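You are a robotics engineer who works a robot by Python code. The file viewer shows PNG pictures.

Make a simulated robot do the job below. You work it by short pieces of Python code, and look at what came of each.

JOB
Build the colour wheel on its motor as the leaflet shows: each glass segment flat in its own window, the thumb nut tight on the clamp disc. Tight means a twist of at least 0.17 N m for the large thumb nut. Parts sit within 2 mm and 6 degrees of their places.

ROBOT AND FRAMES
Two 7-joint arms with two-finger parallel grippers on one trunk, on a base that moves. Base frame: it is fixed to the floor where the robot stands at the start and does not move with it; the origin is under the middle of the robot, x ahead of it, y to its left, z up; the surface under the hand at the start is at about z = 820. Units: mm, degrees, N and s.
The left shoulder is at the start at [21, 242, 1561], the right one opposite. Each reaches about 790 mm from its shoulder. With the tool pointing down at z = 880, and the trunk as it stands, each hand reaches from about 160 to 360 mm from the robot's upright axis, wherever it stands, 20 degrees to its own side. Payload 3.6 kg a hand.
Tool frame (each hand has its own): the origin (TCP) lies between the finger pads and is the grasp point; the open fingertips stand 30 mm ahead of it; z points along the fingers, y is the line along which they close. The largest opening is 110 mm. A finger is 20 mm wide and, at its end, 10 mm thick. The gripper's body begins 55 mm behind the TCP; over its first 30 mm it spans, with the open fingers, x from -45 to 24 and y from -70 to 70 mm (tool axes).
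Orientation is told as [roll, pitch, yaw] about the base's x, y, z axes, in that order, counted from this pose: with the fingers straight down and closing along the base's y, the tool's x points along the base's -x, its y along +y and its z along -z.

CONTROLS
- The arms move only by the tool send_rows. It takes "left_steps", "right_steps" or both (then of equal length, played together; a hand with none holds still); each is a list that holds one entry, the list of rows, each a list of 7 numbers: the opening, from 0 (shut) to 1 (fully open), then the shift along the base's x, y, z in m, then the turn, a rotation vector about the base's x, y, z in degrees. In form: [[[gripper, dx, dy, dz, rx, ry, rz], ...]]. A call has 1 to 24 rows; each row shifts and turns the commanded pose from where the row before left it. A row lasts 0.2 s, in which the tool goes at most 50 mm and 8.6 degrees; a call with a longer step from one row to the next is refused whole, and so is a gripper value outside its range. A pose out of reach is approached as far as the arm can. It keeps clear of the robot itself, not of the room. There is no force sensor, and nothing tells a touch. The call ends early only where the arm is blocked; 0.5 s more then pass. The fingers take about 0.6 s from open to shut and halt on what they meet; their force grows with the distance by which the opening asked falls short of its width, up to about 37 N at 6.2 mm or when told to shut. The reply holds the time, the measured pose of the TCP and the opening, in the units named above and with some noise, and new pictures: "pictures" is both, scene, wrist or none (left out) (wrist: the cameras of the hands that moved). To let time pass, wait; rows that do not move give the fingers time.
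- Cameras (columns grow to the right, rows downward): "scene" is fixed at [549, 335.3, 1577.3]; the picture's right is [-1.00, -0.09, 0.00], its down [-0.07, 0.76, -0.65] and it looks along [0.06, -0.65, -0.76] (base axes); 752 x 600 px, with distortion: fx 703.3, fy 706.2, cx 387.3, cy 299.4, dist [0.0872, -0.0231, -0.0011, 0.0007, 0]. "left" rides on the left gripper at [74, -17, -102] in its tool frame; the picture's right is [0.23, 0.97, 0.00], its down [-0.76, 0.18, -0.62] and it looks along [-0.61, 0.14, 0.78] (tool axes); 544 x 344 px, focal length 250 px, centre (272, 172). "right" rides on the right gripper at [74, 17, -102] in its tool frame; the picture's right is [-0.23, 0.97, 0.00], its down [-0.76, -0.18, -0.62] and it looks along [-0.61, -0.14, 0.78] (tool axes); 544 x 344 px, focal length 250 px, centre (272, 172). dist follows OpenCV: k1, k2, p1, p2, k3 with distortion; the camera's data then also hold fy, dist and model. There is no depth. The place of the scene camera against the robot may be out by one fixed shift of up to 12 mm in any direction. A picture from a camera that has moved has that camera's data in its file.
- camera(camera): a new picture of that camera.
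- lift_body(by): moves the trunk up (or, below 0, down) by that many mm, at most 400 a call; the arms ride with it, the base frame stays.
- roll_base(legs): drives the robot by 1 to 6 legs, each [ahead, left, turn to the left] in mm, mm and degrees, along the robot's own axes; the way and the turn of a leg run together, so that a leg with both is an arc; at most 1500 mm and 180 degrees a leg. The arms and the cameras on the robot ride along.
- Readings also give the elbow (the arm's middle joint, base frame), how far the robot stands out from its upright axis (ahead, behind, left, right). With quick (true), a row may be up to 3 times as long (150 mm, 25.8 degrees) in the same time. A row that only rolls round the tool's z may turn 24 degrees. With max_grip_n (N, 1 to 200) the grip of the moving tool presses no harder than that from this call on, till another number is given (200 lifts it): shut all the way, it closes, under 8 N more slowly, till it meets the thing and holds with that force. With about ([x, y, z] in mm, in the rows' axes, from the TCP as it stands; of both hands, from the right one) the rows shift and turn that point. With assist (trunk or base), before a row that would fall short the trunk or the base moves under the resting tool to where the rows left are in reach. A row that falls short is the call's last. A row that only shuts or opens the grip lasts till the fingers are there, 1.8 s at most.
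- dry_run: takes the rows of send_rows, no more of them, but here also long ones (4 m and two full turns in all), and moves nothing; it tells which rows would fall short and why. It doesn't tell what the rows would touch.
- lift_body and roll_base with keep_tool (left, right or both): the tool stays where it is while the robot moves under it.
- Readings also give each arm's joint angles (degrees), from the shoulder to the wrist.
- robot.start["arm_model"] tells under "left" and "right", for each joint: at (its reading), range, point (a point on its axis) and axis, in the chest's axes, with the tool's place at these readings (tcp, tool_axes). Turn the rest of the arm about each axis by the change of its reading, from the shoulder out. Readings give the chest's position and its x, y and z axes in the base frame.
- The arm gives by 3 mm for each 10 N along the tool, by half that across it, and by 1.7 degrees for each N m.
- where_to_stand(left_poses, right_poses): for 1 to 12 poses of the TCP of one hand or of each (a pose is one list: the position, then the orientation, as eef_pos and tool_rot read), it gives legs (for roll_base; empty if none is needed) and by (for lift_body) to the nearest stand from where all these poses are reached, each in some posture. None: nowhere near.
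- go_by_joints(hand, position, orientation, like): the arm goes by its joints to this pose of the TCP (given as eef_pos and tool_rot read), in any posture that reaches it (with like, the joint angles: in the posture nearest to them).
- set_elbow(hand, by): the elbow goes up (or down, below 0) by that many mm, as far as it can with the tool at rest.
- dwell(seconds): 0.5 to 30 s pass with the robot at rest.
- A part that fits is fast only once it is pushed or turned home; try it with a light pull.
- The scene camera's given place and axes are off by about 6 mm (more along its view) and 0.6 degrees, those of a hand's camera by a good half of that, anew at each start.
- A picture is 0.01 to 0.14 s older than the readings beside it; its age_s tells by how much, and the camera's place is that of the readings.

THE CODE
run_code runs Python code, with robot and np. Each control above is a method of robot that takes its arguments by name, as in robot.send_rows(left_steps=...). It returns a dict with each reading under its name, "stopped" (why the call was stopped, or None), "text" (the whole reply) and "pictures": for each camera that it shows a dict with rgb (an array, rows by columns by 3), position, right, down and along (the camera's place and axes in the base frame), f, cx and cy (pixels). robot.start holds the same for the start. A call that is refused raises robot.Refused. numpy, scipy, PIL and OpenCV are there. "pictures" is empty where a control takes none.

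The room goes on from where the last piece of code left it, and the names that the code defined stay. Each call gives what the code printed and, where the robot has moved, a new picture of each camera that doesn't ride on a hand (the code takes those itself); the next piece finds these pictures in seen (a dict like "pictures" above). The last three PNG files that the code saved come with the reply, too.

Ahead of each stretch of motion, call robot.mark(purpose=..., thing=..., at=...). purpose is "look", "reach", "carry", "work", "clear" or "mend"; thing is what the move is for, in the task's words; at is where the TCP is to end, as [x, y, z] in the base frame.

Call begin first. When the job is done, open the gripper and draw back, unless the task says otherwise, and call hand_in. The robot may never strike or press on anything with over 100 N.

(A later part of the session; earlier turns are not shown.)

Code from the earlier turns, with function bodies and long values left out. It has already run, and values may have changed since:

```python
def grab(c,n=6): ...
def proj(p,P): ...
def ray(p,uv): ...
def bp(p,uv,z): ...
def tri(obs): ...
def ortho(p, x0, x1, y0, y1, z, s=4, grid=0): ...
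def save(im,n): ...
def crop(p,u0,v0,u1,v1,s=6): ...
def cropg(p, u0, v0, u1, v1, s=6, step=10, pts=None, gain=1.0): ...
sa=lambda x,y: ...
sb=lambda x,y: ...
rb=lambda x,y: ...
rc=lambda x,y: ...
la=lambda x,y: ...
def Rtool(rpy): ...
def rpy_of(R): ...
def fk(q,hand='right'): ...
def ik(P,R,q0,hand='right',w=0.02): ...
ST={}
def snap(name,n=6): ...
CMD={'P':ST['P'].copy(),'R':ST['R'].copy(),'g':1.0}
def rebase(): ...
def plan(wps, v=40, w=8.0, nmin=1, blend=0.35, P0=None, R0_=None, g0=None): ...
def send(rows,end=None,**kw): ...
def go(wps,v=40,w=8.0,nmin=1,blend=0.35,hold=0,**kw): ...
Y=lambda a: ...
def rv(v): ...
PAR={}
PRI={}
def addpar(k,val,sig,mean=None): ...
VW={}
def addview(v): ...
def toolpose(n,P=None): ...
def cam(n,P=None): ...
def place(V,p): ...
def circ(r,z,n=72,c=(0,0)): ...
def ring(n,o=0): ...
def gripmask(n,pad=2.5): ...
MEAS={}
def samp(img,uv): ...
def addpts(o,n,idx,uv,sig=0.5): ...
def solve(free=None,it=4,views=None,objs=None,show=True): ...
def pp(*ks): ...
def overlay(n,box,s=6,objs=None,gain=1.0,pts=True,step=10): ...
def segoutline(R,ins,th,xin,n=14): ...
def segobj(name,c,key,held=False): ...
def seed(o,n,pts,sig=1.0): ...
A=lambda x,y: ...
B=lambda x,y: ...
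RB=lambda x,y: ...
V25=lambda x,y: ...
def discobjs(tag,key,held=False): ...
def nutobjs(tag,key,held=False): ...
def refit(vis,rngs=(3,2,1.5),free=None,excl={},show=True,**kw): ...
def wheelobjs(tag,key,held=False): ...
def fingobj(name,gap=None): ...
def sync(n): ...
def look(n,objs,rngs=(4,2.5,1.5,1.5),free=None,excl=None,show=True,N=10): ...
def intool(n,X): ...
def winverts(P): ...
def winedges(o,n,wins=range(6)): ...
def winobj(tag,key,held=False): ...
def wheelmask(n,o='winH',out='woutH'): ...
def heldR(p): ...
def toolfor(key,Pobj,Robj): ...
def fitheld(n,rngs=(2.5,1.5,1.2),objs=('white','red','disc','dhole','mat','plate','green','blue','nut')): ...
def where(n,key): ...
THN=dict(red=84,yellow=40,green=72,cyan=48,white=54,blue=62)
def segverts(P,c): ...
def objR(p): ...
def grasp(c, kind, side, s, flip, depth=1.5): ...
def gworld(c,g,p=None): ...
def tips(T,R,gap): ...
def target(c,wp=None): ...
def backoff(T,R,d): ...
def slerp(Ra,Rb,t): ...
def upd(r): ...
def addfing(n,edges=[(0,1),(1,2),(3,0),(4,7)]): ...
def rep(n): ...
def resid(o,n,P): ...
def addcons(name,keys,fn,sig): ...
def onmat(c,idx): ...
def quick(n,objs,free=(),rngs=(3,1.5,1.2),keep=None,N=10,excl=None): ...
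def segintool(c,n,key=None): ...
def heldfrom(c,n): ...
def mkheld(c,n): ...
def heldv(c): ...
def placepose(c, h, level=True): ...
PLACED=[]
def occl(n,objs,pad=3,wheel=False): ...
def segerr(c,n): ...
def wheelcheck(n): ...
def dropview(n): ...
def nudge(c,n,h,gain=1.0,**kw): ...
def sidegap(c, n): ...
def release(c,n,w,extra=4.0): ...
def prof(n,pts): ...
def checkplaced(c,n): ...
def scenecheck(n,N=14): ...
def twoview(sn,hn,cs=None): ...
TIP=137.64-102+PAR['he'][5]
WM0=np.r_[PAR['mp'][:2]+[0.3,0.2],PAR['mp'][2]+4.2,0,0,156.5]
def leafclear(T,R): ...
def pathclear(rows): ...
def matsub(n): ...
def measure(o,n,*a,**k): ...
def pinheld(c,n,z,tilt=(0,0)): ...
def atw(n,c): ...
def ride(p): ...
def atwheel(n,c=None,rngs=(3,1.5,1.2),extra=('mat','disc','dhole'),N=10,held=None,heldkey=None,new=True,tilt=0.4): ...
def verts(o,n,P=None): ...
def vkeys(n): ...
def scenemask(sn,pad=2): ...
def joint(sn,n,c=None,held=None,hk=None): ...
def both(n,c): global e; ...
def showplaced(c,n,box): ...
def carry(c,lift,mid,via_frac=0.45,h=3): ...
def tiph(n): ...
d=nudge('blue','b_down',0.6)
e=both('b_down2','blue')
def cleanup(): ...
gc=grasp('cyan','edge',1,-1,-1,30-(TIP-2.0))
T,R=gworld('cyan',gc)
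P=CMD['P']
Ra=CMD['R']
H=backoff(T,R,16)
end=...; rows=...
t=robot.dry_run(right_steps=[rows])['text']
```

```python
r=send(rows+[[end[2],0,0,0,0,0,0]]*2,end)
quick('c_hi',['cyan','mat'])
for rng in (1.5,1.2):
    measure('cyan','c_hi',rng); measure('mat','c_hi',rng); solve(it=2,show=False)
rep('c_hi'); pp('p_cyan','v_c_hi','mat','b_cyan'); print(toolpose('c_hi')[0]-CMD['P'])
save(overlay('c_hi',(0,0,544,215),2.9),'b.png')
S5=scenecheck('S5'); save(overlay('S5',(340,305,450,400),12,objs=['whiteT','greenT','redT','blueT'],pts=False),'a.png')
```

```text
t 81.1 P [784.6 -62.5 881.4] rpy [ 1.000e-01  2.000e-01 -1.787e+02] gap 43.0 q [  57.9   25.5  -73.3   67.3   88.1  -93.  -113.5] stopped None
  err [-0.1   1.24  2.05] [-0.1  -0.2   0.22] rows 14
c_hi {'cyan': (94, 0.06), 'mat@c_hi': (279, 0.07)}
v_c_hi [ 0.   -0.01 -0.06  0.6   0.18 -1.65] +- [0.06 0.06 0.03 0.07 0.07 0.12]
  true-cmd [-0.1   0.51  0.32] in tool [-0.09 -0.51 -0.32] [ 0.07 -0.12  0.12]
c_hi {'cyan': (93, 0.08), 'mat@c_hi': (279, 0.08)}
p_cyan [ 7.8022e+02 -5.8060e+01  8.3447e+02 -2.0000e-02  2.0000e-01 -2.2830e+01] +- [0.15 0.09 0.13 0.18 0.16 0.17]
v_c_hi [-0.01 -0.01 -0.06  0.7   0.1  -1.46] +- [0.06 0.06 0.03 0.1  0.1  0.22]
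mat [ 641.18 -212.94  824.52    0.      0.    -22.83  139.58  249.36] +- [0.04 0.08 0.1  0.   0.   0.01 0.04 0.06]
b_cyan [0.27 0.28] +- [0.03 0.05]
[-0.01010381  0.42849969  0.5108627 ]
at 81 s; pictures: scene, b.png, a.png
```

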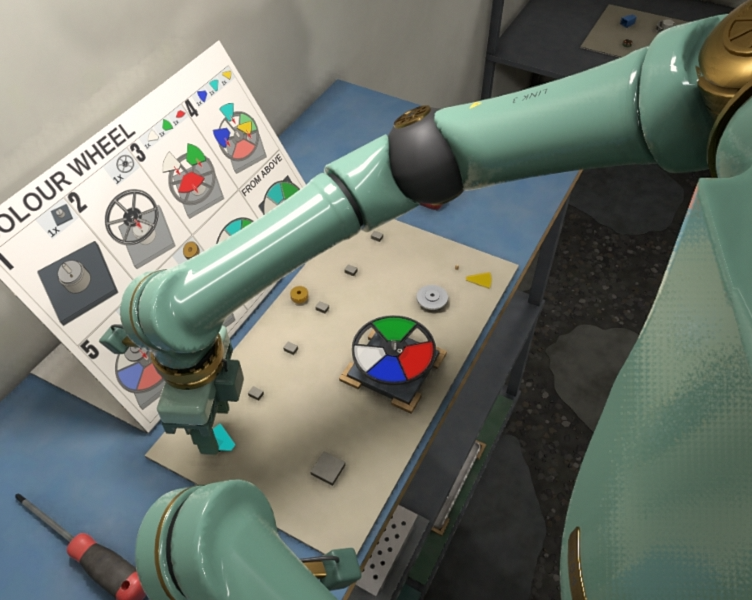

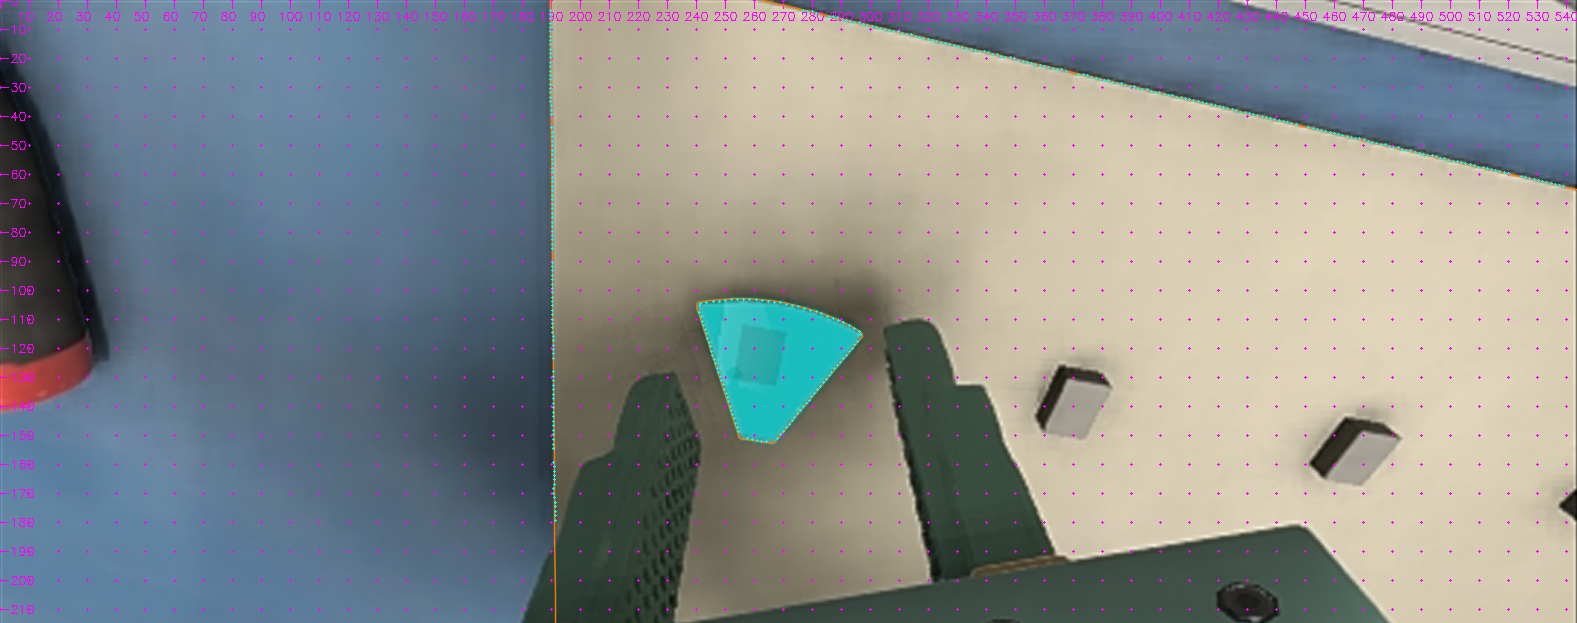

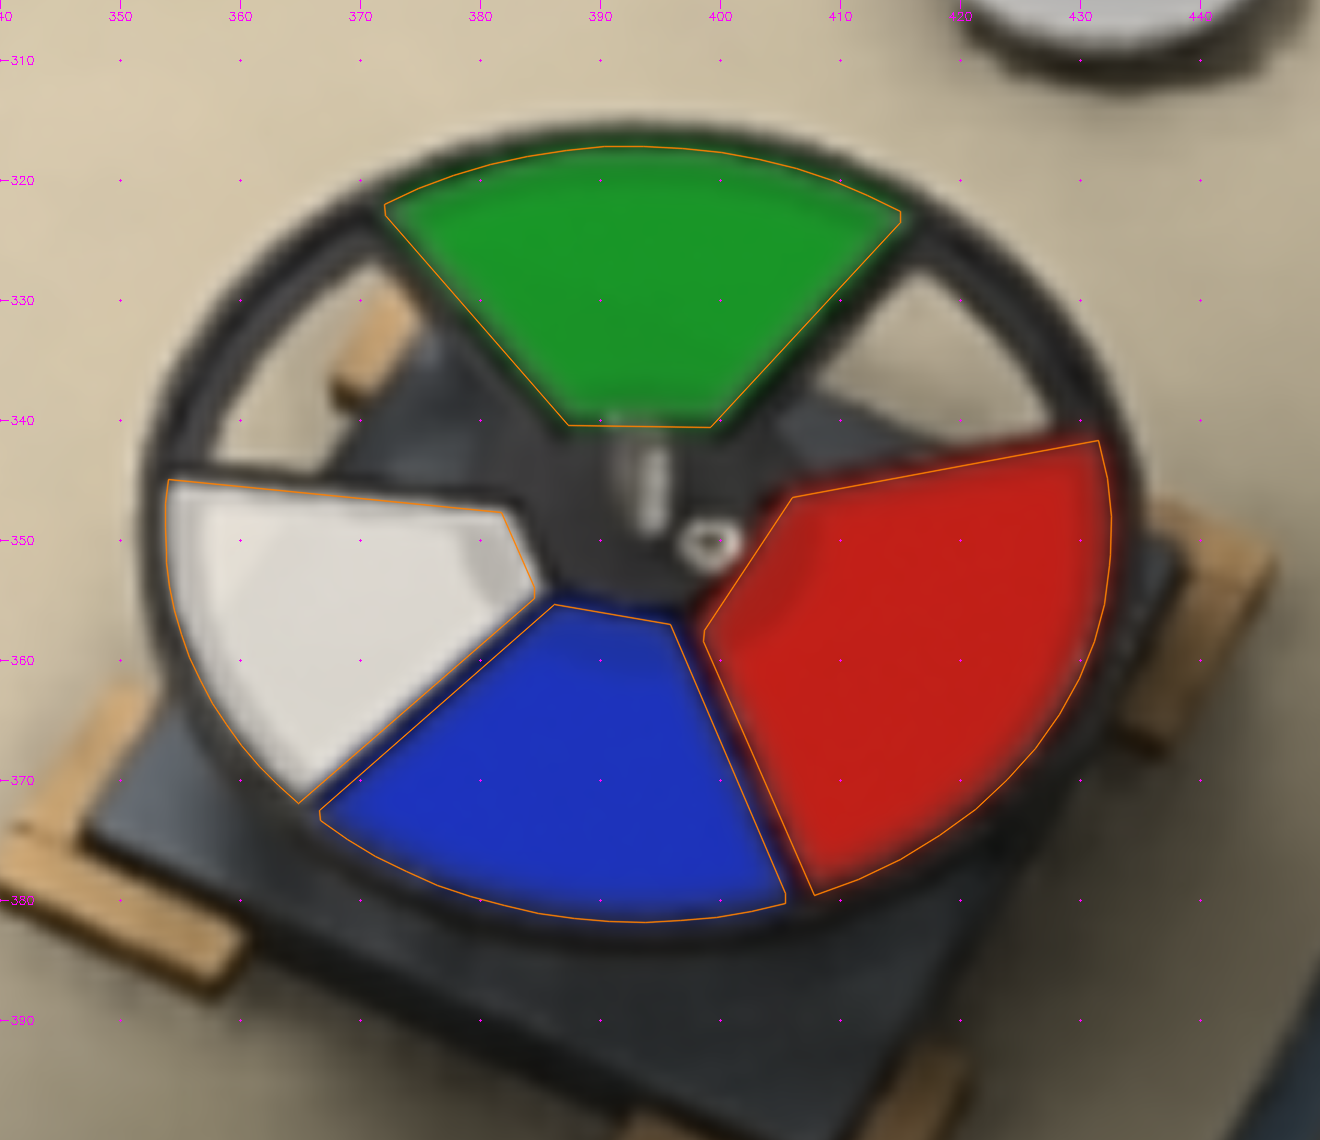

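```python
sync('c_hi'); PAR['p_cyan'][3:5]=0
gc=grasp('cyan','edge',1,-1,-1,30-(TIP-2.1)); T,R=gworld('cyan',gc)
r=go([(backoff(T,R,5),R,None,7),(T,R,None,3)],hold=1)
quick('c_at',['cyan','mat']); S=segintool('cyan','c_at'); print(S)
save(overlay('c_at',(190,70,350,185),9),'a.png')
```

```text
sync c_hi true-cmd [-0.01  0.43  0.51] [ 0.06 -0.11  0.11]
t 82.4 P [785.  -63.9 862.7] rpy [ 1.000e-01  2.000e-01 -1.787e+02] gap 43.0 q [  56.5   24.2  -73.3   64.    86.1  -90.2 -116.2] stopped None
  err [ 0.33 -0.14 -0.56] [-0.1  -0.2   0.13] rows 6
c_at {'cyan': (109, 0.04), 'mat@c_at': (296, 0.07)}
v_c_at [ 0.02 -0.02 -0.01  0.14 -0.02  0.03] +- [0.06 0.06 0.03 0.05 0.05 0.1 ]
  true-cmd [-0.27 -0.31 -1.2 ] in tool [-0.28  0.3   1.2 ] [-0.07 -0.13  0.11]
[[  1.18  16.92  27.6 ]
 [ 16.61 -17.57  27.6 ]
 [-19.16 -17.64  27.51]
 [-22.71  -9.7   27.52]]
at 82 s; pictures: scene, a.png
```

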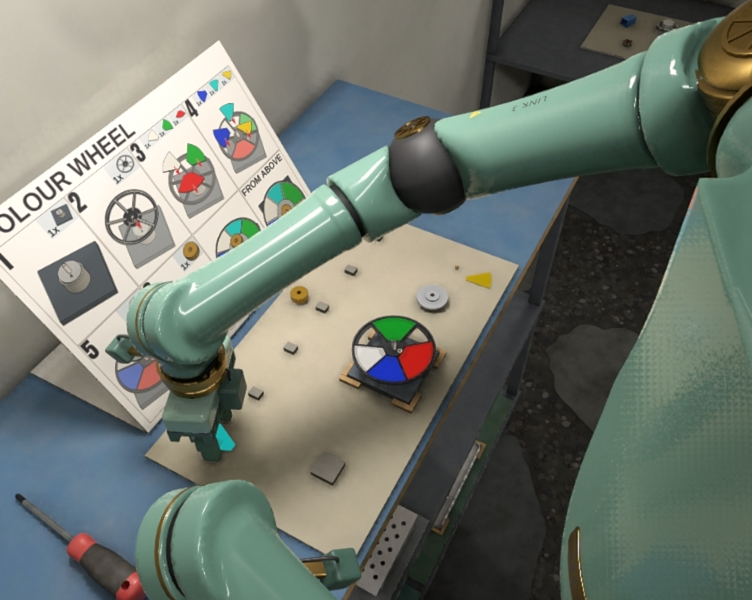

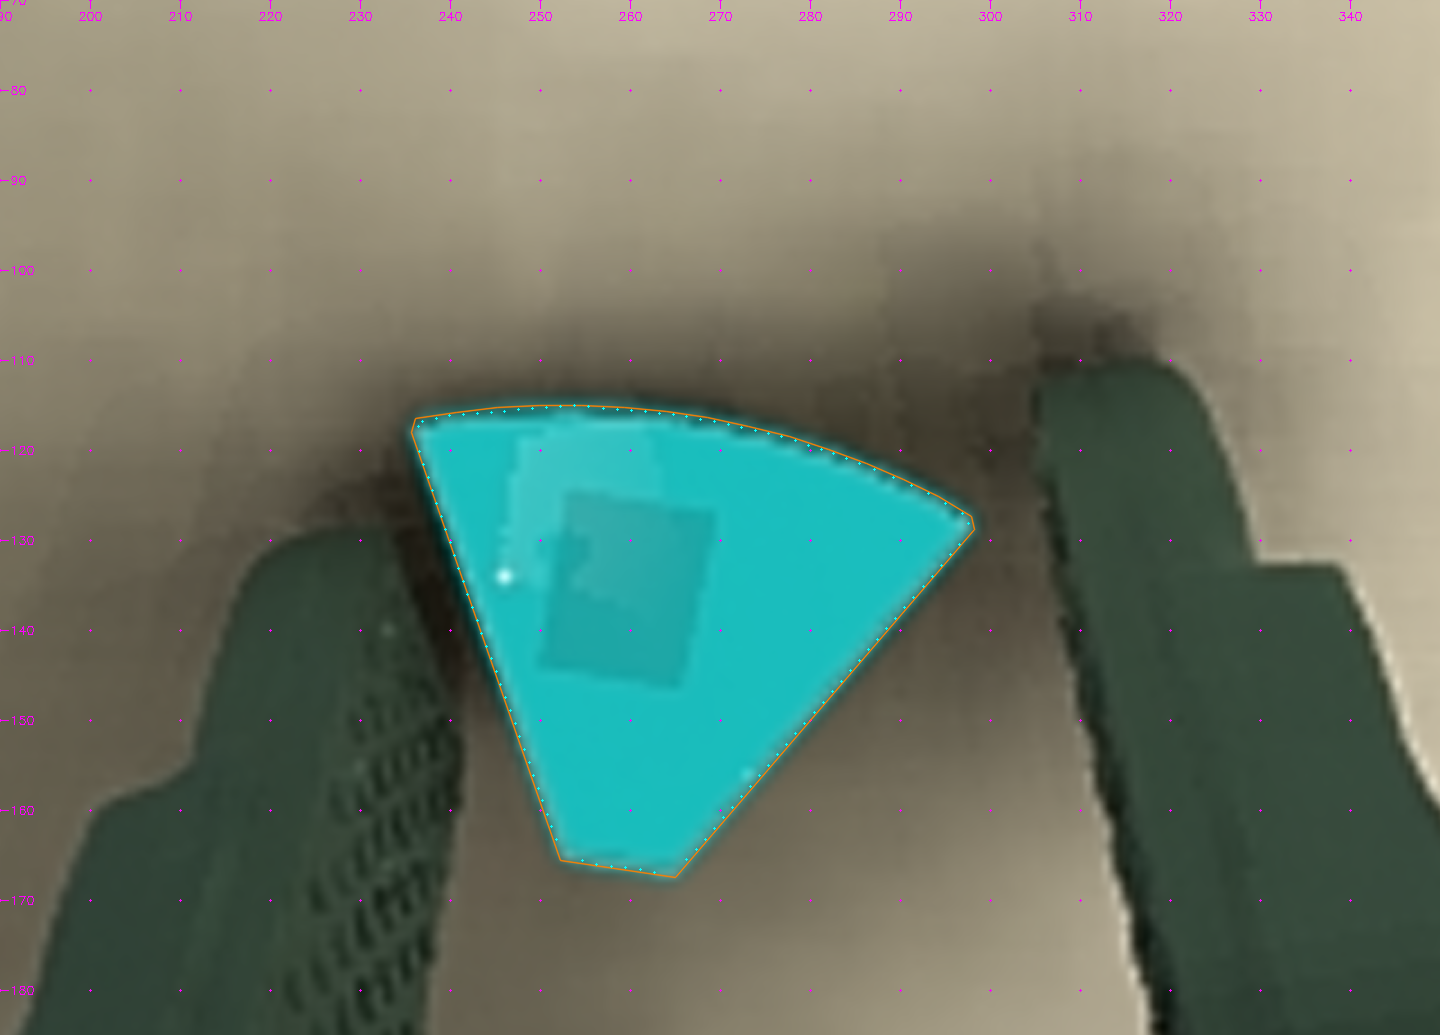

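```python
Pn=CMD['P']+[0,0,0.8]
r=send([[38/110,0,0,0.0008,0,0,0]]+[[0.22,0,0,0,0,0,0]]*4,(Pn,CMD['R'],0.22))
mkheld('cyan','c_at'); print(PAR['h_cyan'])
quick('c_grip',['cyanH','mat'],free=['h_cyan']); print(heldv('cyan')); S=segintool('cyan','c_grip'); print(S)
save(overlay('c_grip',(190,70,350,185),9),'b.png')
assert 33<ST['gap']<36
pinheld('cyan','c_grip',-S[:,2].mean()); print(heldv('cyan'))
sync('c_grip'); PAR['wm']=WM0+[0.15,0.1,0,0,0,-0.2]
rows,end,t=carry('cyan',16,[700,-135,922])
```

```text
t 84.2 P [785.1 -63.7 863.7] rpy [   0.    -0.3 -178.7] gap 34.3 q [  56.8   23.9  -73.2   63.3   86.8  -90.7 -116.4] stopped None
  err [ 0.43  0.06 -0.36] [-0.01  0.3   0.13] rows 5
[ 4.10758814e+00 -6.14069536e+00 -2.75635067e+01 -7.12888976e-02
 -1.30365101e-01  1.55888503e+02]
c_grip {'cyanH': (77, 0.03), 'mat@c_grip': (305, 0.06)}
v_c_grip [-0.01  0.   -0.   -0.   -1.   -0.3 ] +- [0.06 0.06 0.03 0.06 0.17 0.53]
h_cyan [  3.74  -5.71 -27.97  -0.32   0.6  155.98] +- [0.26 0.09 0.46 0.66 0.54 0.32]
  true-cmd [ 0.2  -0.33 -1.39] in tool [0.2  0.33 1.39] [-0.04  0.28  0.04]
[[  1.58  17.35  28.04]
 [ 16.96 -17.16  27.69]
 [-18.81 -17.18  28.07]
 [-22.34  -9.24  28.15]]
[[  0.93  16.91  28.2 ]
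 [ 16.32 -17.6   28.1 ]
 [-19.45 -17.62  28.28]
 [-22.99  -9.69  28.3 ]]
h_cyan [ 3.8900e+00 -5.7600e+00 -2.8250e+01 -5.0000e-02  2.0000e-01  1.5608e+02] +- [0.14 0.08 0.25 0.35 0.33 0.25]
bh_cyan [0.27 0.  ] +- [0.08 0.3 ]
[[  1.47  17.29  28.25]
 [ 16.79 -17.26  28.17]
 [-18.98 -17.2   28.29]
 [-22.51  -9.26  28.31]]
  sync c_grip true-cmd [ 0.2  -0.33 -1.39] [-0.04  0.28  0.04]
[ 616.99192753 -208.75138673  900.15508772] [  0.           0.         178.21588911]
leaflet 40.0 tip z [838, 849, 860, 870, 881, 891, 893, 894, 895, 892, 883, 877, 872, 870]
14 every row is in reach
at 84 s; pictures: scene, b.png
```

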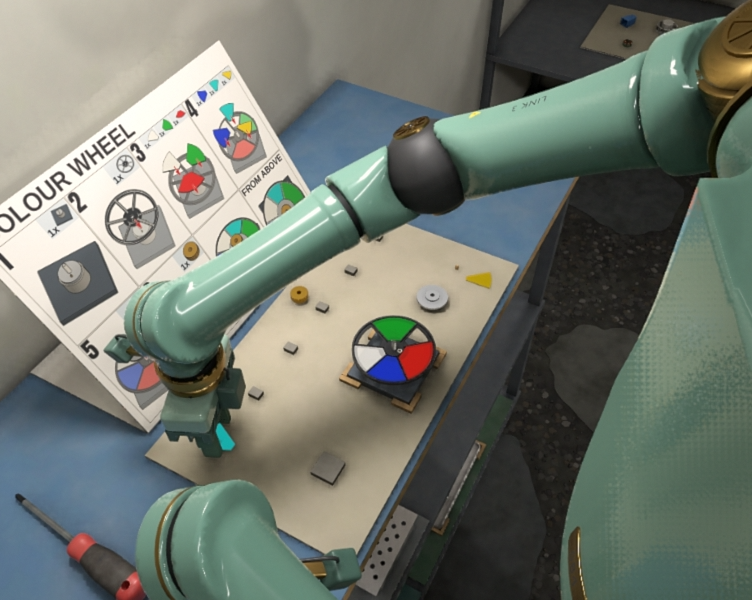

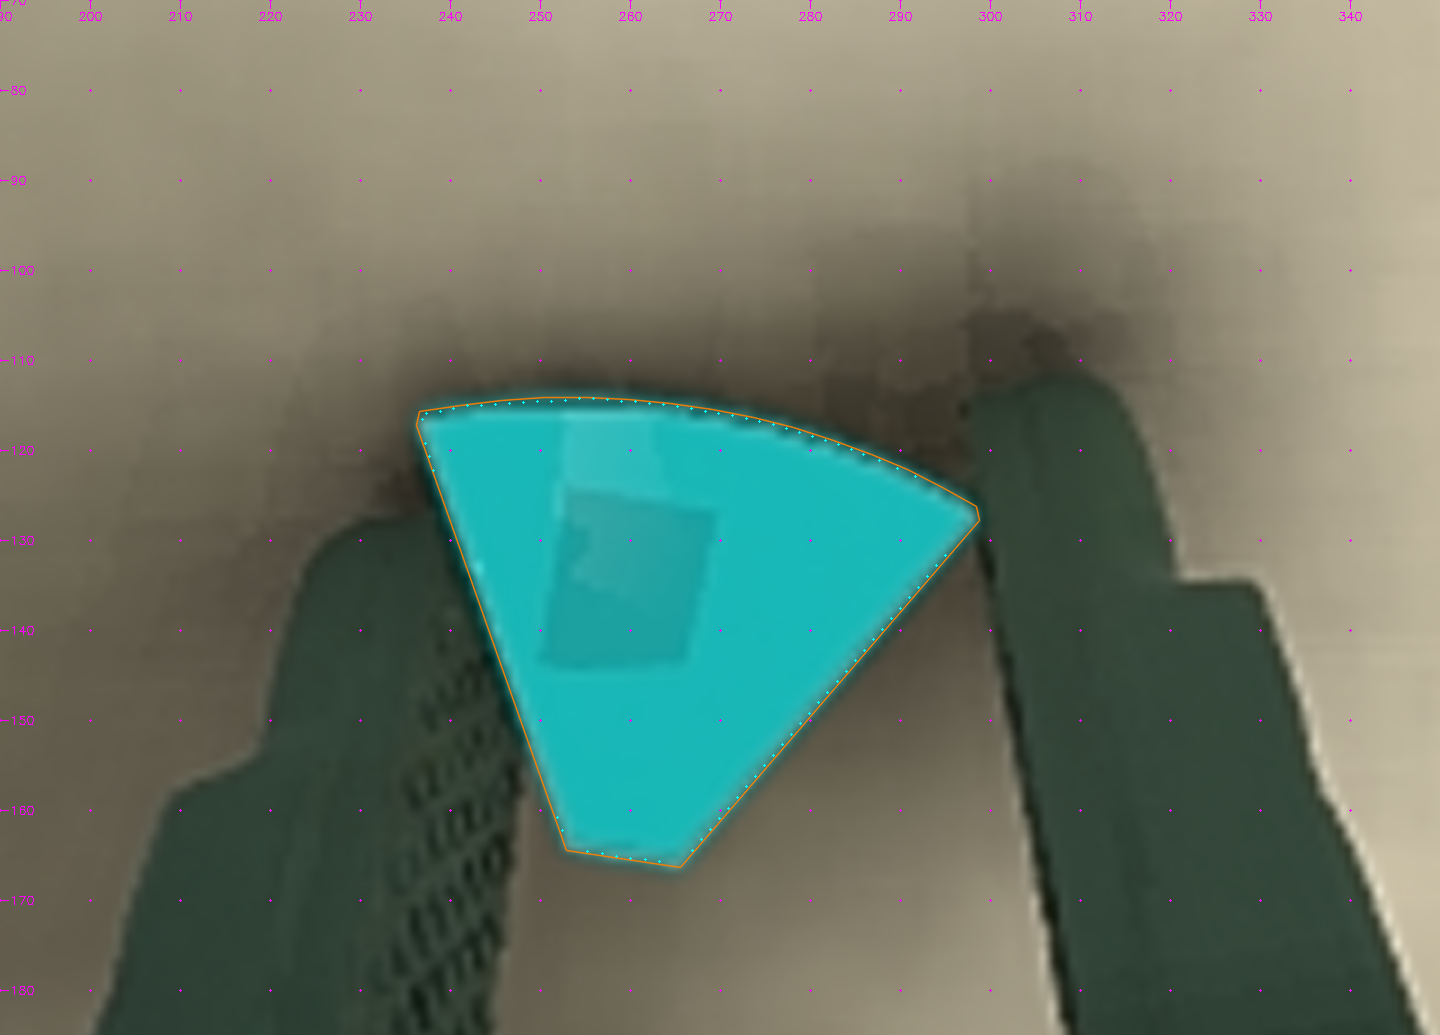

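```python
r=send(rows+[[end[2],0,0,0,0,0,0]]*2,end)
e=both('c_over','cyan'); print(toolpose('c_over')[0]-CMD['P'])
save(overlay('c_over',(160,30,400,215),6,gain=1.3),'a.png')
```

```text
t 87.6 P [ 618.2 -208.6  901.7] rpy [1.000e-01 3.000e-01 1.784e+02] gap 34.3 q [  43.5   65.8  -72.1  111.3   84.9  -84.4 -106.9] stopped None
  err [1.21 0.15 1.54] [-0.11 -0.3   0.18] rows 16
Sc_over {'cyanH': (12, 0.27), 'whiteM': (20, 0.1), 'greenM': (20, 0.03), 'redM': (62, 0.03), 'blueM': (47, 0.04), 'woutM': (41, 0.13)}
h_cyan [ 4.0800e+00 -5.8800e+00 -2.8660e+01 -7.0000e-02  2.0000e-01  1.5602e+02] +- [0.1  0.07 0.18 0.14 0.14 0.13]
bh_cyan [0.13 0.06] +- [0.06 0.09]
  wheel moved [ 0.11  0.07 -0.43 -0.04  0.21 -0.47]
  corners off (window frame: out, ccw, up) [[0.06, 1.33, 6.23], [-0.04, 1.33, 6.43], [-0.0, 1.24, 6.04], [0.02, 1.24, 5.99]]
  tips above wheel [4.1 4.1 3.9 3.9 4.1 4.1 3.9 3.9]
  encroach {'ccw': 1.23, 'cw': -1.14, 'out': 0.46, 'hub': -0.01}
[0.54498369 0.89356564 0.46359472]
at 88 s; pictures: scene, a.png
```

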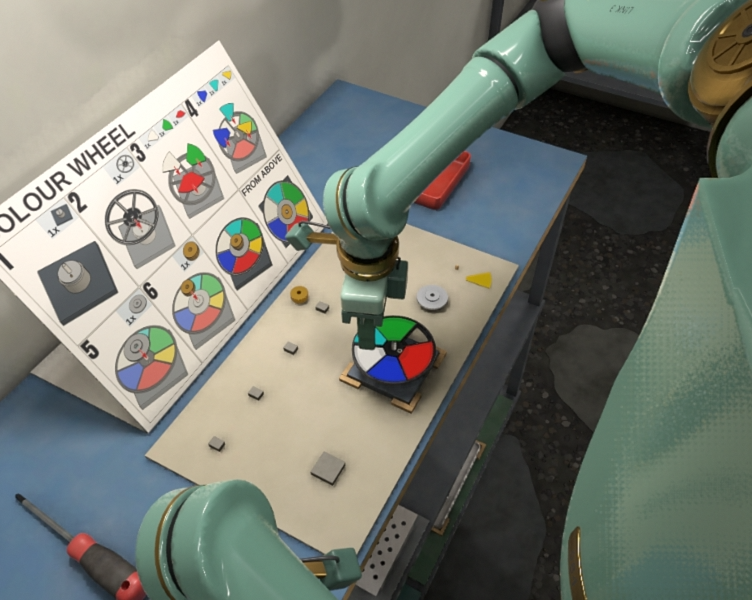

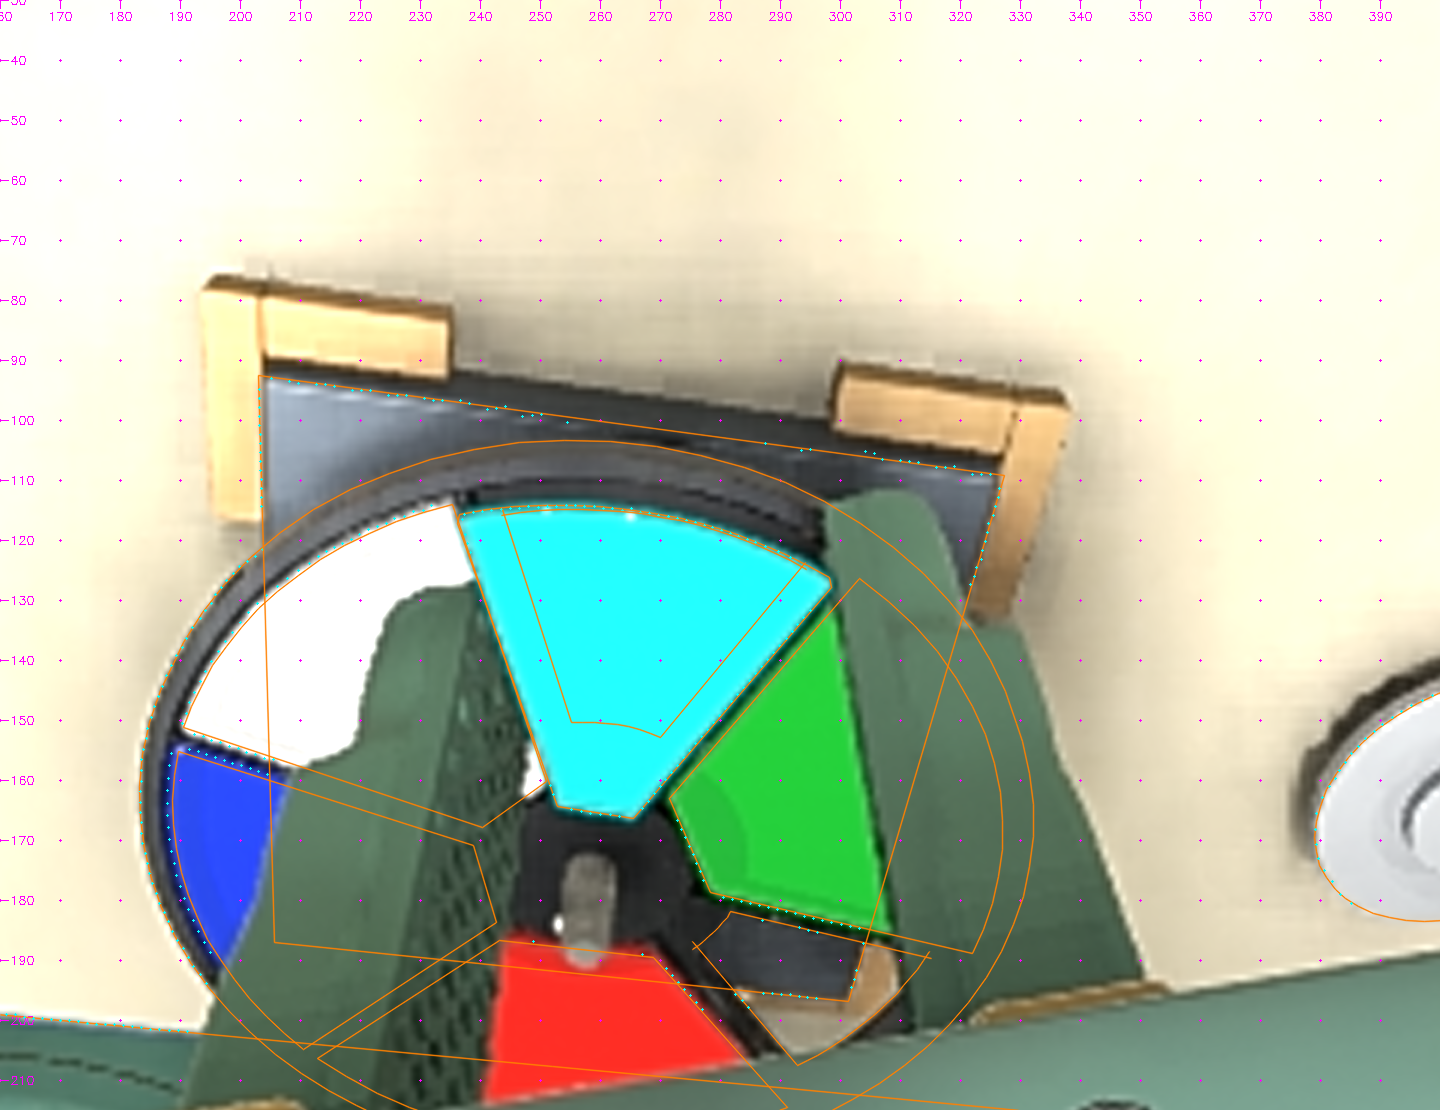

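```python
d=nudge('cyan','c_over',0.8)-np.array([-0.45,0.45,0.2])
r=go([(CMD['P']+d,None,None)],v=2.5,blend=0.01,hold=1)
e=both('c_down','cyan'); print(toolpose('c_down')[0]-toolpose('c_over')[0])
if e<0.55 and tiph('c_down')<1.3:
    robot.mark(purpose='clear',thing='cyan glass segment',at=[float(x) for x in CMD['P']+[0,0,25]])
    release('cyan','c_rel',34.3,4); showplaced('cyan','c_rel',(200,90,340,200))
```

```text
shift [-0.59 -1.17 -3.12]
t 88.5 P [ 615.4 -210.6  898.5] rpy [1.000e-01 3.000e-01 1.784e+02] gap 34.3 q [  43.1   66.   -72.2  111.1   84.5  -83.7 -107.4] stopped None
  err [-1.45 -0.23  1.66] [-0.11 -0.3   0.18] rows 3
Sc_down {'cyanH': (12, 0.13), 'whiteM': (19, 0.1), 'greenM': (20, 0.03), 'redM': (62, 0.03), 'blueM': (47, 0.05), 'woutM': (42, 0.13)}
h_cyan [ 3.9100e+00 -5.9500e+00 -2.8470e+01 -1.0000e-01  2.0000e-01  1.5607e+02] +- [0.1  0.06 0.18 0.14 0.14 0.12]
bh_cyan [ 0.21 -0.02] +- [0.06 0.08]
  wheel moved [ 0.06  0.06 -0.42 -0.09  0.02 -0.29]
  corners off (window frame: out, ccw, up) [[-0.0, -1.02, 3.92], [-0.04, -1.02, 4.1], [-0.02, -1.04, 3.78], [-0.02, -1.04, 3.74]]
  tips above wheel [1.6 1.6 1.5 1.5 1.6 1.6 1.4 1.4]
  encroach {'ccw': -0.92, 'cw': 0.96, 'out': 0.38, 'hub': 0.02}
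[-1.25358514 -2.01785712 -2.35357219]
at 89 s; pictures: scene
```

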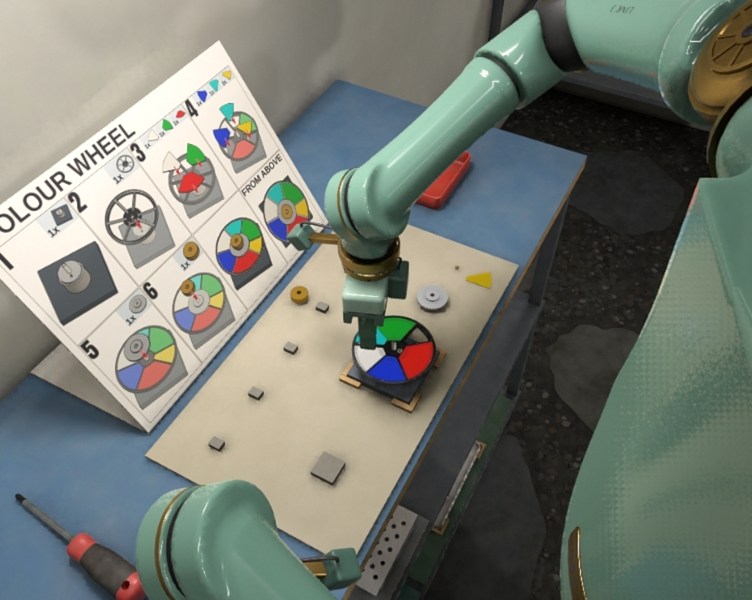

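```python
d=nudge('cyan','c_down',0.75,gain=0.75)
r=go([(CMD['P']+d,None,None)],nmin=2,blend=0.01,hold=1)
e=both('c_down2','cyan'); print(toolpose('c_down2')[0]-toolpose('c_down')[0])
if e<0.58 and tiph('c_down2')<1.4:
    robot.mark(purpose='clear',thing='cyan glass segment',at=[float(x) for x in CMD['P']+[0,0,25]])
    release('cyan','c_rel',34.3,4); showplaced('cyan','c_rel',(200,90,340,200))
```

```text
shift [ 0.35  0.68 -0.7 ]
t 89.4 P [ 616.1 -210.2  898. ] rpy [1.000e-01 3.000e-01 1.784e+02] gap 34.3 q [  43.    65.8  -72.2  110.8   84.4  -83.7 -107.5] stopped None
  err [-1.09 -0.52  1.86] [-0.11 -0.3   0.18] rows 3
Sc_down2 {'cyanH': (12, 0.22), 'whiteM': (18, 0.1), 'greenM': (20, 0.02), 'redM': (62, 0.03), 'blueM': (47, 0.05), 'woutM': (42, 0.15)}
h_cyan [ 3.8400e+00 -5.9300e+00 -2.8310e+01 -1.0000e-01  2.1000e-01  1.5608e+02] +- [0.09 0.07 0.17 0.14 0.14 0.12]
bh_cyan [ 0.21 -0.06] +- [0.06 0.09]
  wheel moved [ 0.05  0.06 -0.44 -0.12  0.07 -0.34]
  corners off (window frame: out, ccw, up) [[0.22, -0.59, 3.33], [0.15, -0.59, 3.53], [0.18, -0.66, 3.19], [0.19, -0.66, 3.14]]
  tips above wheel [0.8 0.8 0.7 0.7 0.8 0.8 0.7 0.7]
  encroach {'ccw': -0.6, 'cw': 0.52, 'out': 0.43, 'hub': -0.18}
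[ 0.27370471  0.27527155 -0.78722283]
t 90.3 P [ 615.8 -210.5  897.8] rpy [  0.    0.2 178.4] gap 38.1 q [  43.    65.9  -72.2  110.8   84.5  -83.6 -107.6] stopped None
  err [-1.39 -0.82  1.66] [-0.01 -0.2   0.18] rows 3
c_rel {'woutM': (48, 0.13), 'winM': (19, 0.12), 'whiteM': (50, 0.1), 'greenM': (61, 0.06), 'redM': (8, 0.04), 'blueM': (29, 0.04), 'cyanM': (84, 0.09), 'plate': (64, 0.21), 'mat@c_rel': (118, 0.1), 'disc': (45, 0.09), 'dhole': (16, 0.08)}
v_c_rel [ 0.06 -0.02 -0.09  1.87  0.22 -0.02] +- [0.03 0.05 0.03 0.09 0.08 0.11]
  wheel moved [ 0.08  0.28 -0.11  0.04  1.26 -1.1 ] {'white': [0.09, 0.05, 0.64], 'green': [-0.07, 0.17, 0.8], 'red': [-0.4, 0.03, 0.06], 'blue': [-0.0, -0.22, -0.09], 'cyan': [0.49, 0.2, -0.17]}
  true-cmd [-0.64 -0.24  0.94] [-0.07 -0.21 -0.05]
at 90 s; pictures: scene, a.png
```

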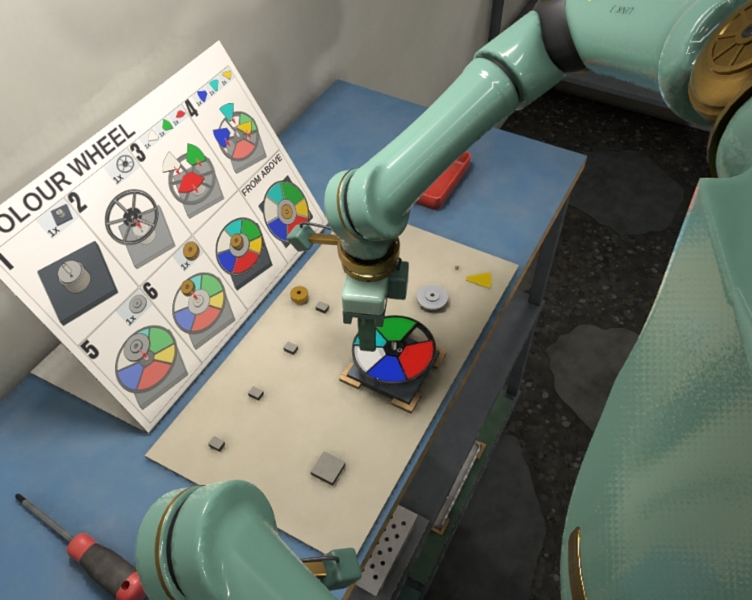

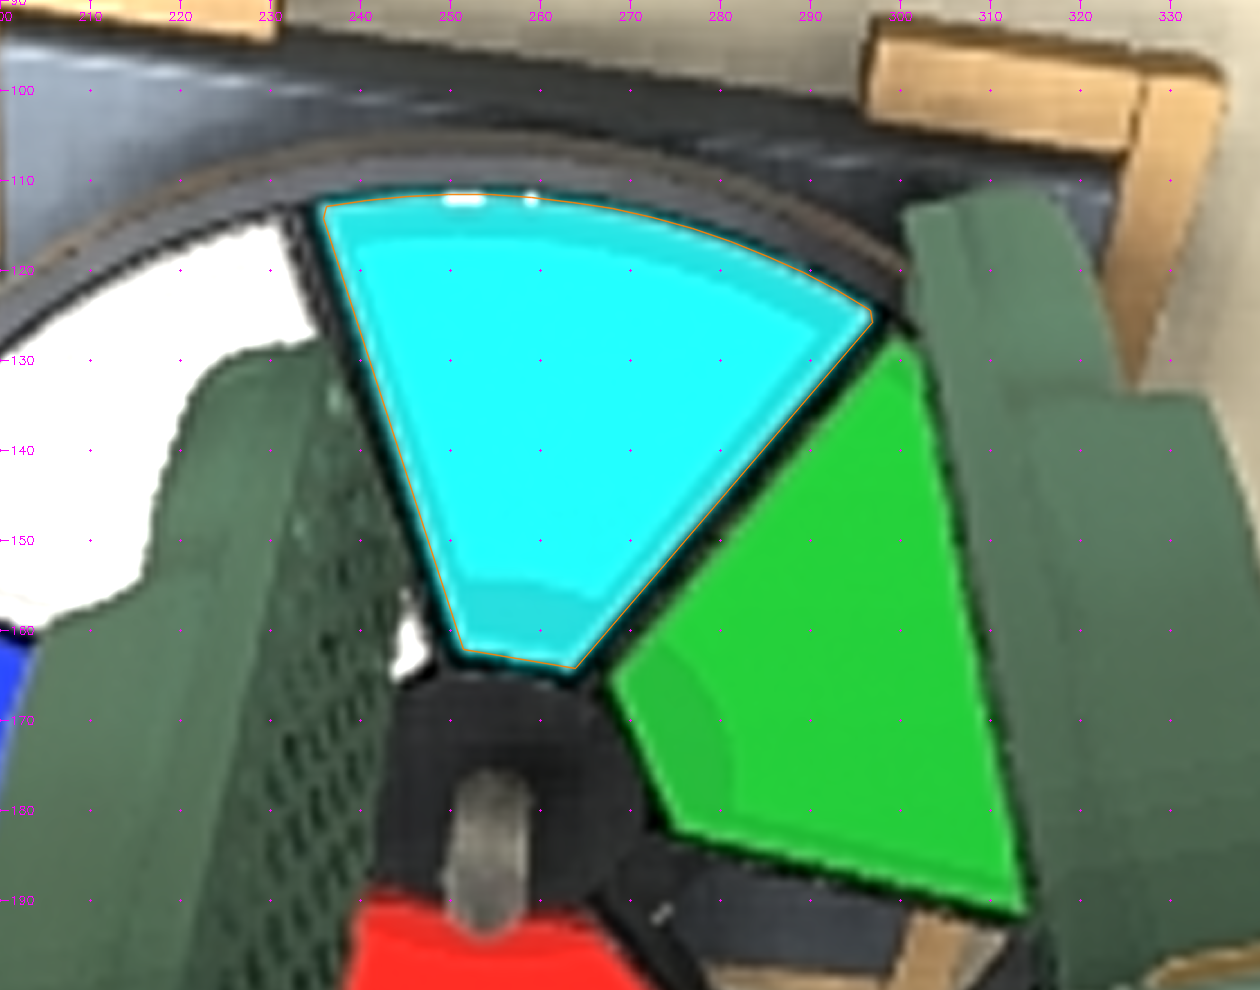

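```python
cleanup(); sync('c_rel')
gy=grasp('yellow','edge',-1,-2,-1,30-(TIP-1.9)); T,R=gworld('yellow',gy); R=Y(rpy_of(R)[2]); print(T,rpy_of(R),gy[2])
robot.mark(purpose='reach',thing='yellow glass segment',at=[float(x) for x in T])
P=CMD['P']; Ra=CMD['R']; H=backoff(T,R,16)
rows,end=plan([(P+[0,0,24],Ra,None,10),(np.array([520,-305,918.]),slerp(Ra,R,0.75),None),(H+[3,3,12],R,None,30),(H,R,None,10)],v=36,w=8.3)
pathclear(rows); t=robot.dry_run(right_steps=[rows])['text']; print(t)
if 'every row' in t:
    r=send(rows+[[end[2],0,0,0,0,0,0]]*2,end)
    quick('y_hi',['yellow','mat'])
    save(overlay('y_hi',(0,0,544,215),2.9),'b.png')
    S6=scenecheck('S6'); PAR['wm']=WM0+[0.1,0.1,-0.2,0,0,-0.3]; save(overlay('S6',(340,305,450,400),12,objs=[p+'T' for p in PLACED]+['woutM'],pts=False),'a.png')
    d_=S6['f32']-S5['f32']; save(np.clip(128+2*d_[305:400,340:450],0,255).astype(np.uint8).repeat(8,0).repeat(8,1),'c.png')
```

```text
sync c_rel true-cmd [-0.64 -0.24  0.94] [-0.07 -0.21 -0.05]
[ 465.44182266 -355.77684909  855.72054811] [  0.           0.         159.01392816] 29.360215093279585
leaflet 144.0 tip z [871, 880, 889, 890, 890, 889, 888, 879, 867, 855, 846, 842]
every row is in reach
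t 93.3 P [ 466.6 -357.1  870.6] rpy [1.000e-01 0.000e+00 1.591e+02] gap 38.1 q [  26.3   93.1  -80.9  112.7   72.9  -42.9 -113.9] stopped None
  err [ 1.16 -1.32 -1.12] [-0.09  0.04  0.09] rows 14
y_hi {'yellow': (101, 0.19), 'mat@y_hi': (249, 0.07)}
v_y_hi [-0.   -0.01 -0.02 -0.2   1.48  0.16] +- [0.05 0.06 0.04 0.11 0.06 0.15]
  true-cmd [ 0.82 -0.55 -1.54] in tool [0.96 0.22 1.54] [-0.1   0.12  0.07]
at 93 s; pictures: scene, b.png, a.png, c.png
```

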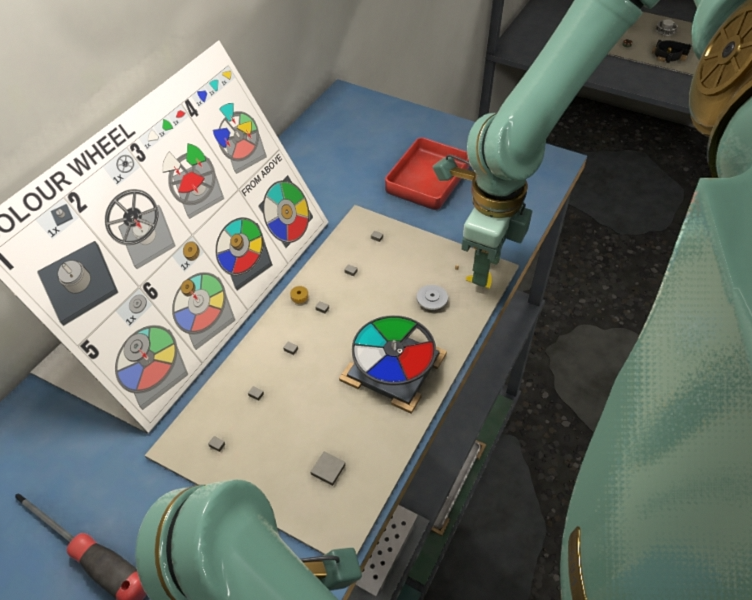

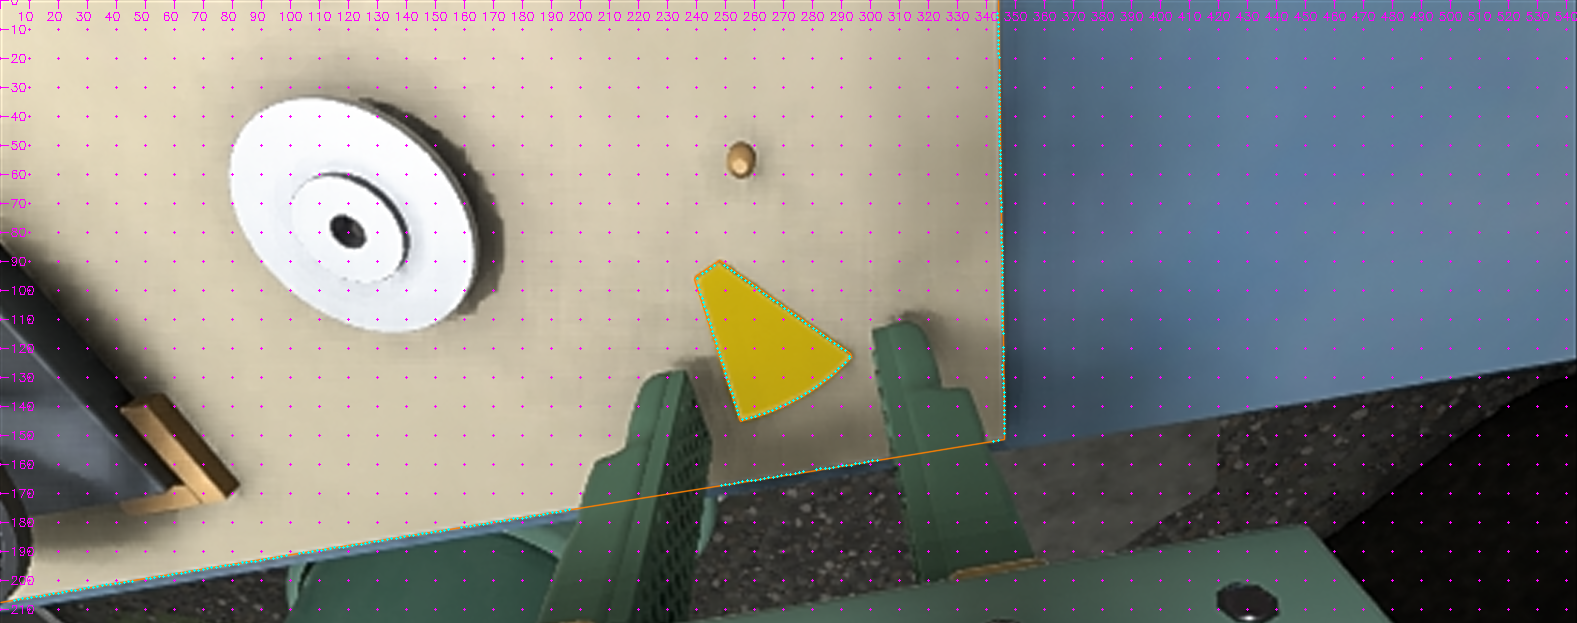

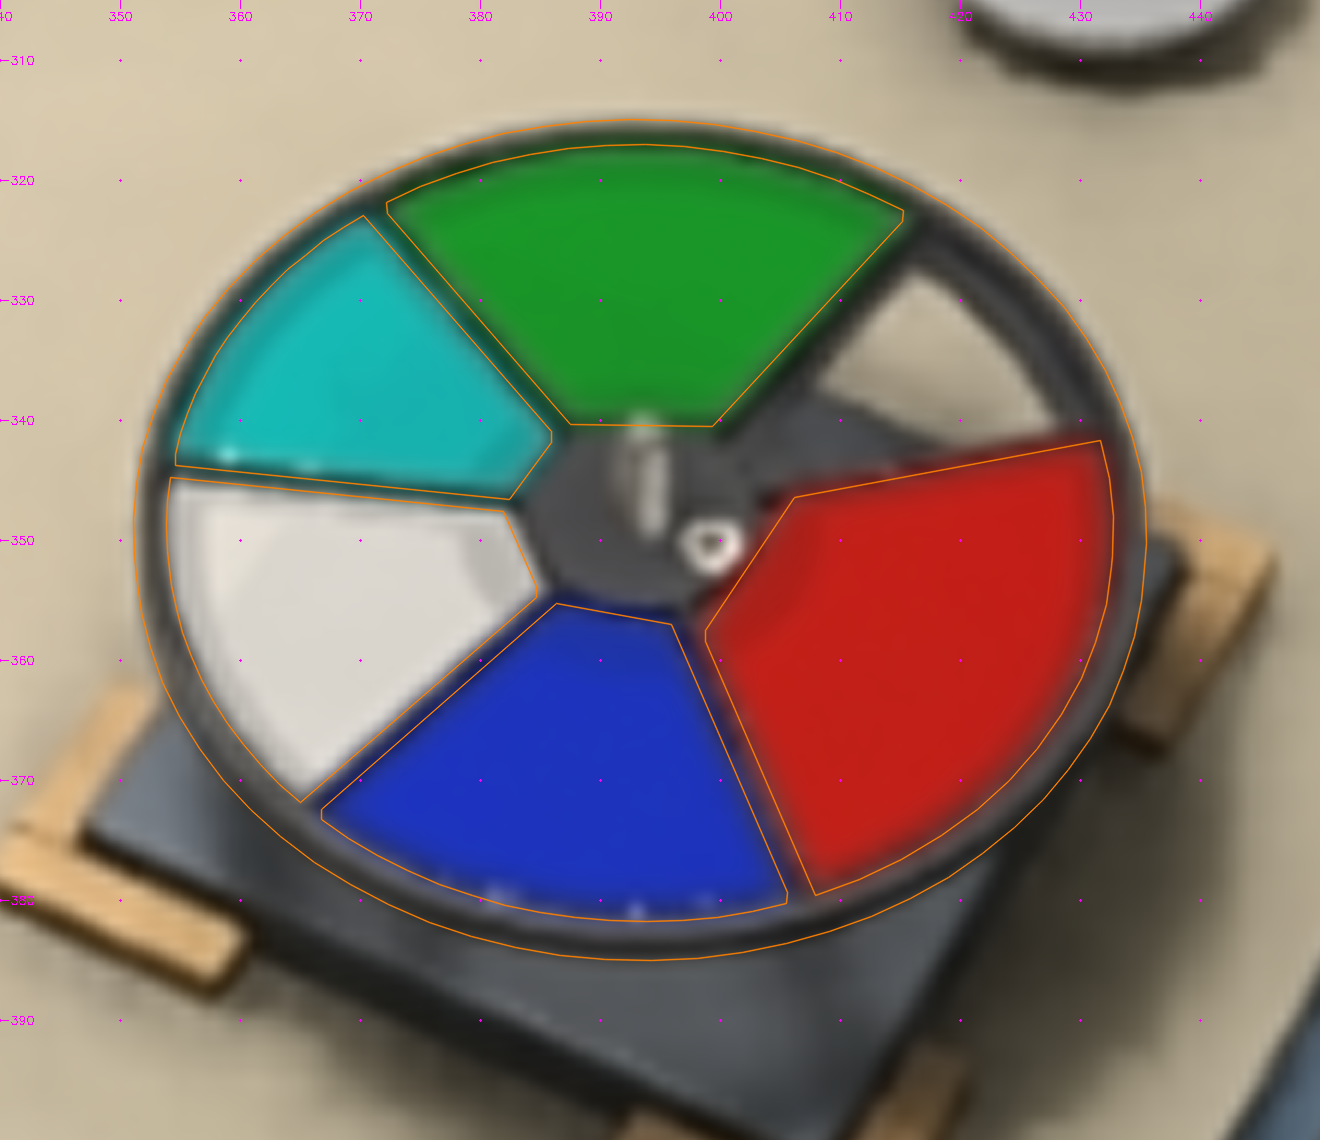

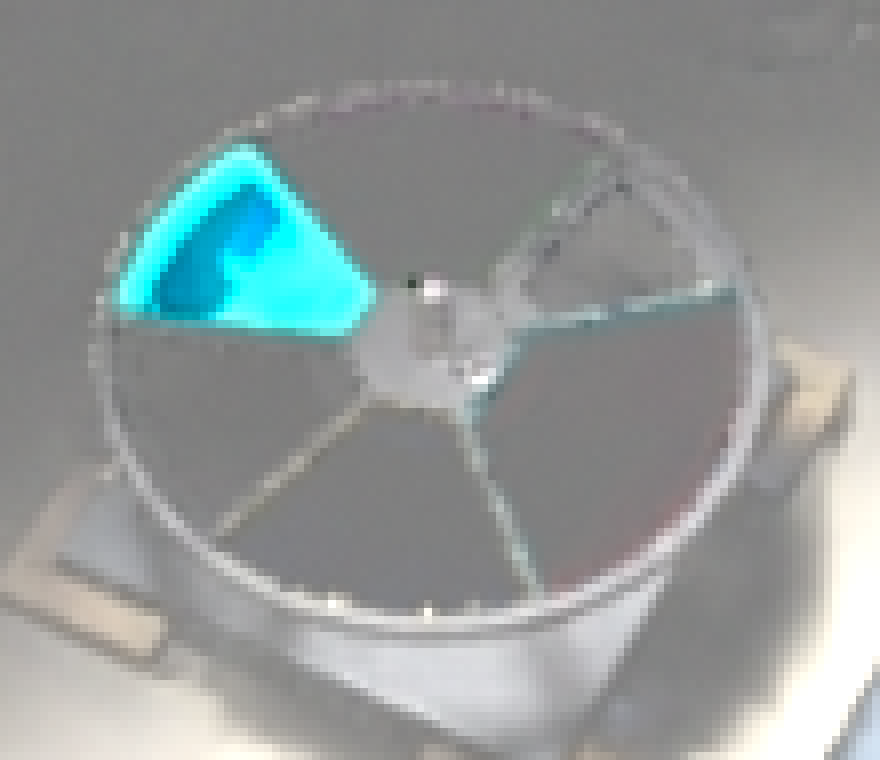

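```python
import inspect
gy=grasp('yellow','edge',-1,-2,-1,30-(TIP-1.9)); T,R=gworld('yellow',gy); R=Y(rpy_of(R)[2]); T[2]=PAR['mat'][2]+TIP
print(T,rpy_of(R),gy)
print(CMD)
print(PAR['p_yellow'])
```

```text
[ 465.44182266 -355.77684909  855.40567824] [  0.           0.         159.01392816] (array([ 8.55110598,  2.5114957 , 28.98507004]), array([[-0.93969262,  0.34202014,  0.        ],
       [ 0.34202014,  0.93969262,  0.        ],
       [ 0.        , -0.        , -1.        ]]), np.float64(29.360215093279585))
{'P': array([ 465.44182266, -355.77684909,  871.72054811]), 'R': array([[ 0.93366752, -0.35814099,  0.        ],
       [-0.35814099, -0.93366752,  0.        ],
       [ 0.        ,  0.        , -1.        ]]), 'g': 0.34818181818181815}
[ 4.74064289e+02 -3.53497921e+02  8.26737400e+02 -1.68059814e-01
 -5.81168698e-02  1.79013792e+02]
at 93 s; pictures: none, as the robot has not moved
```

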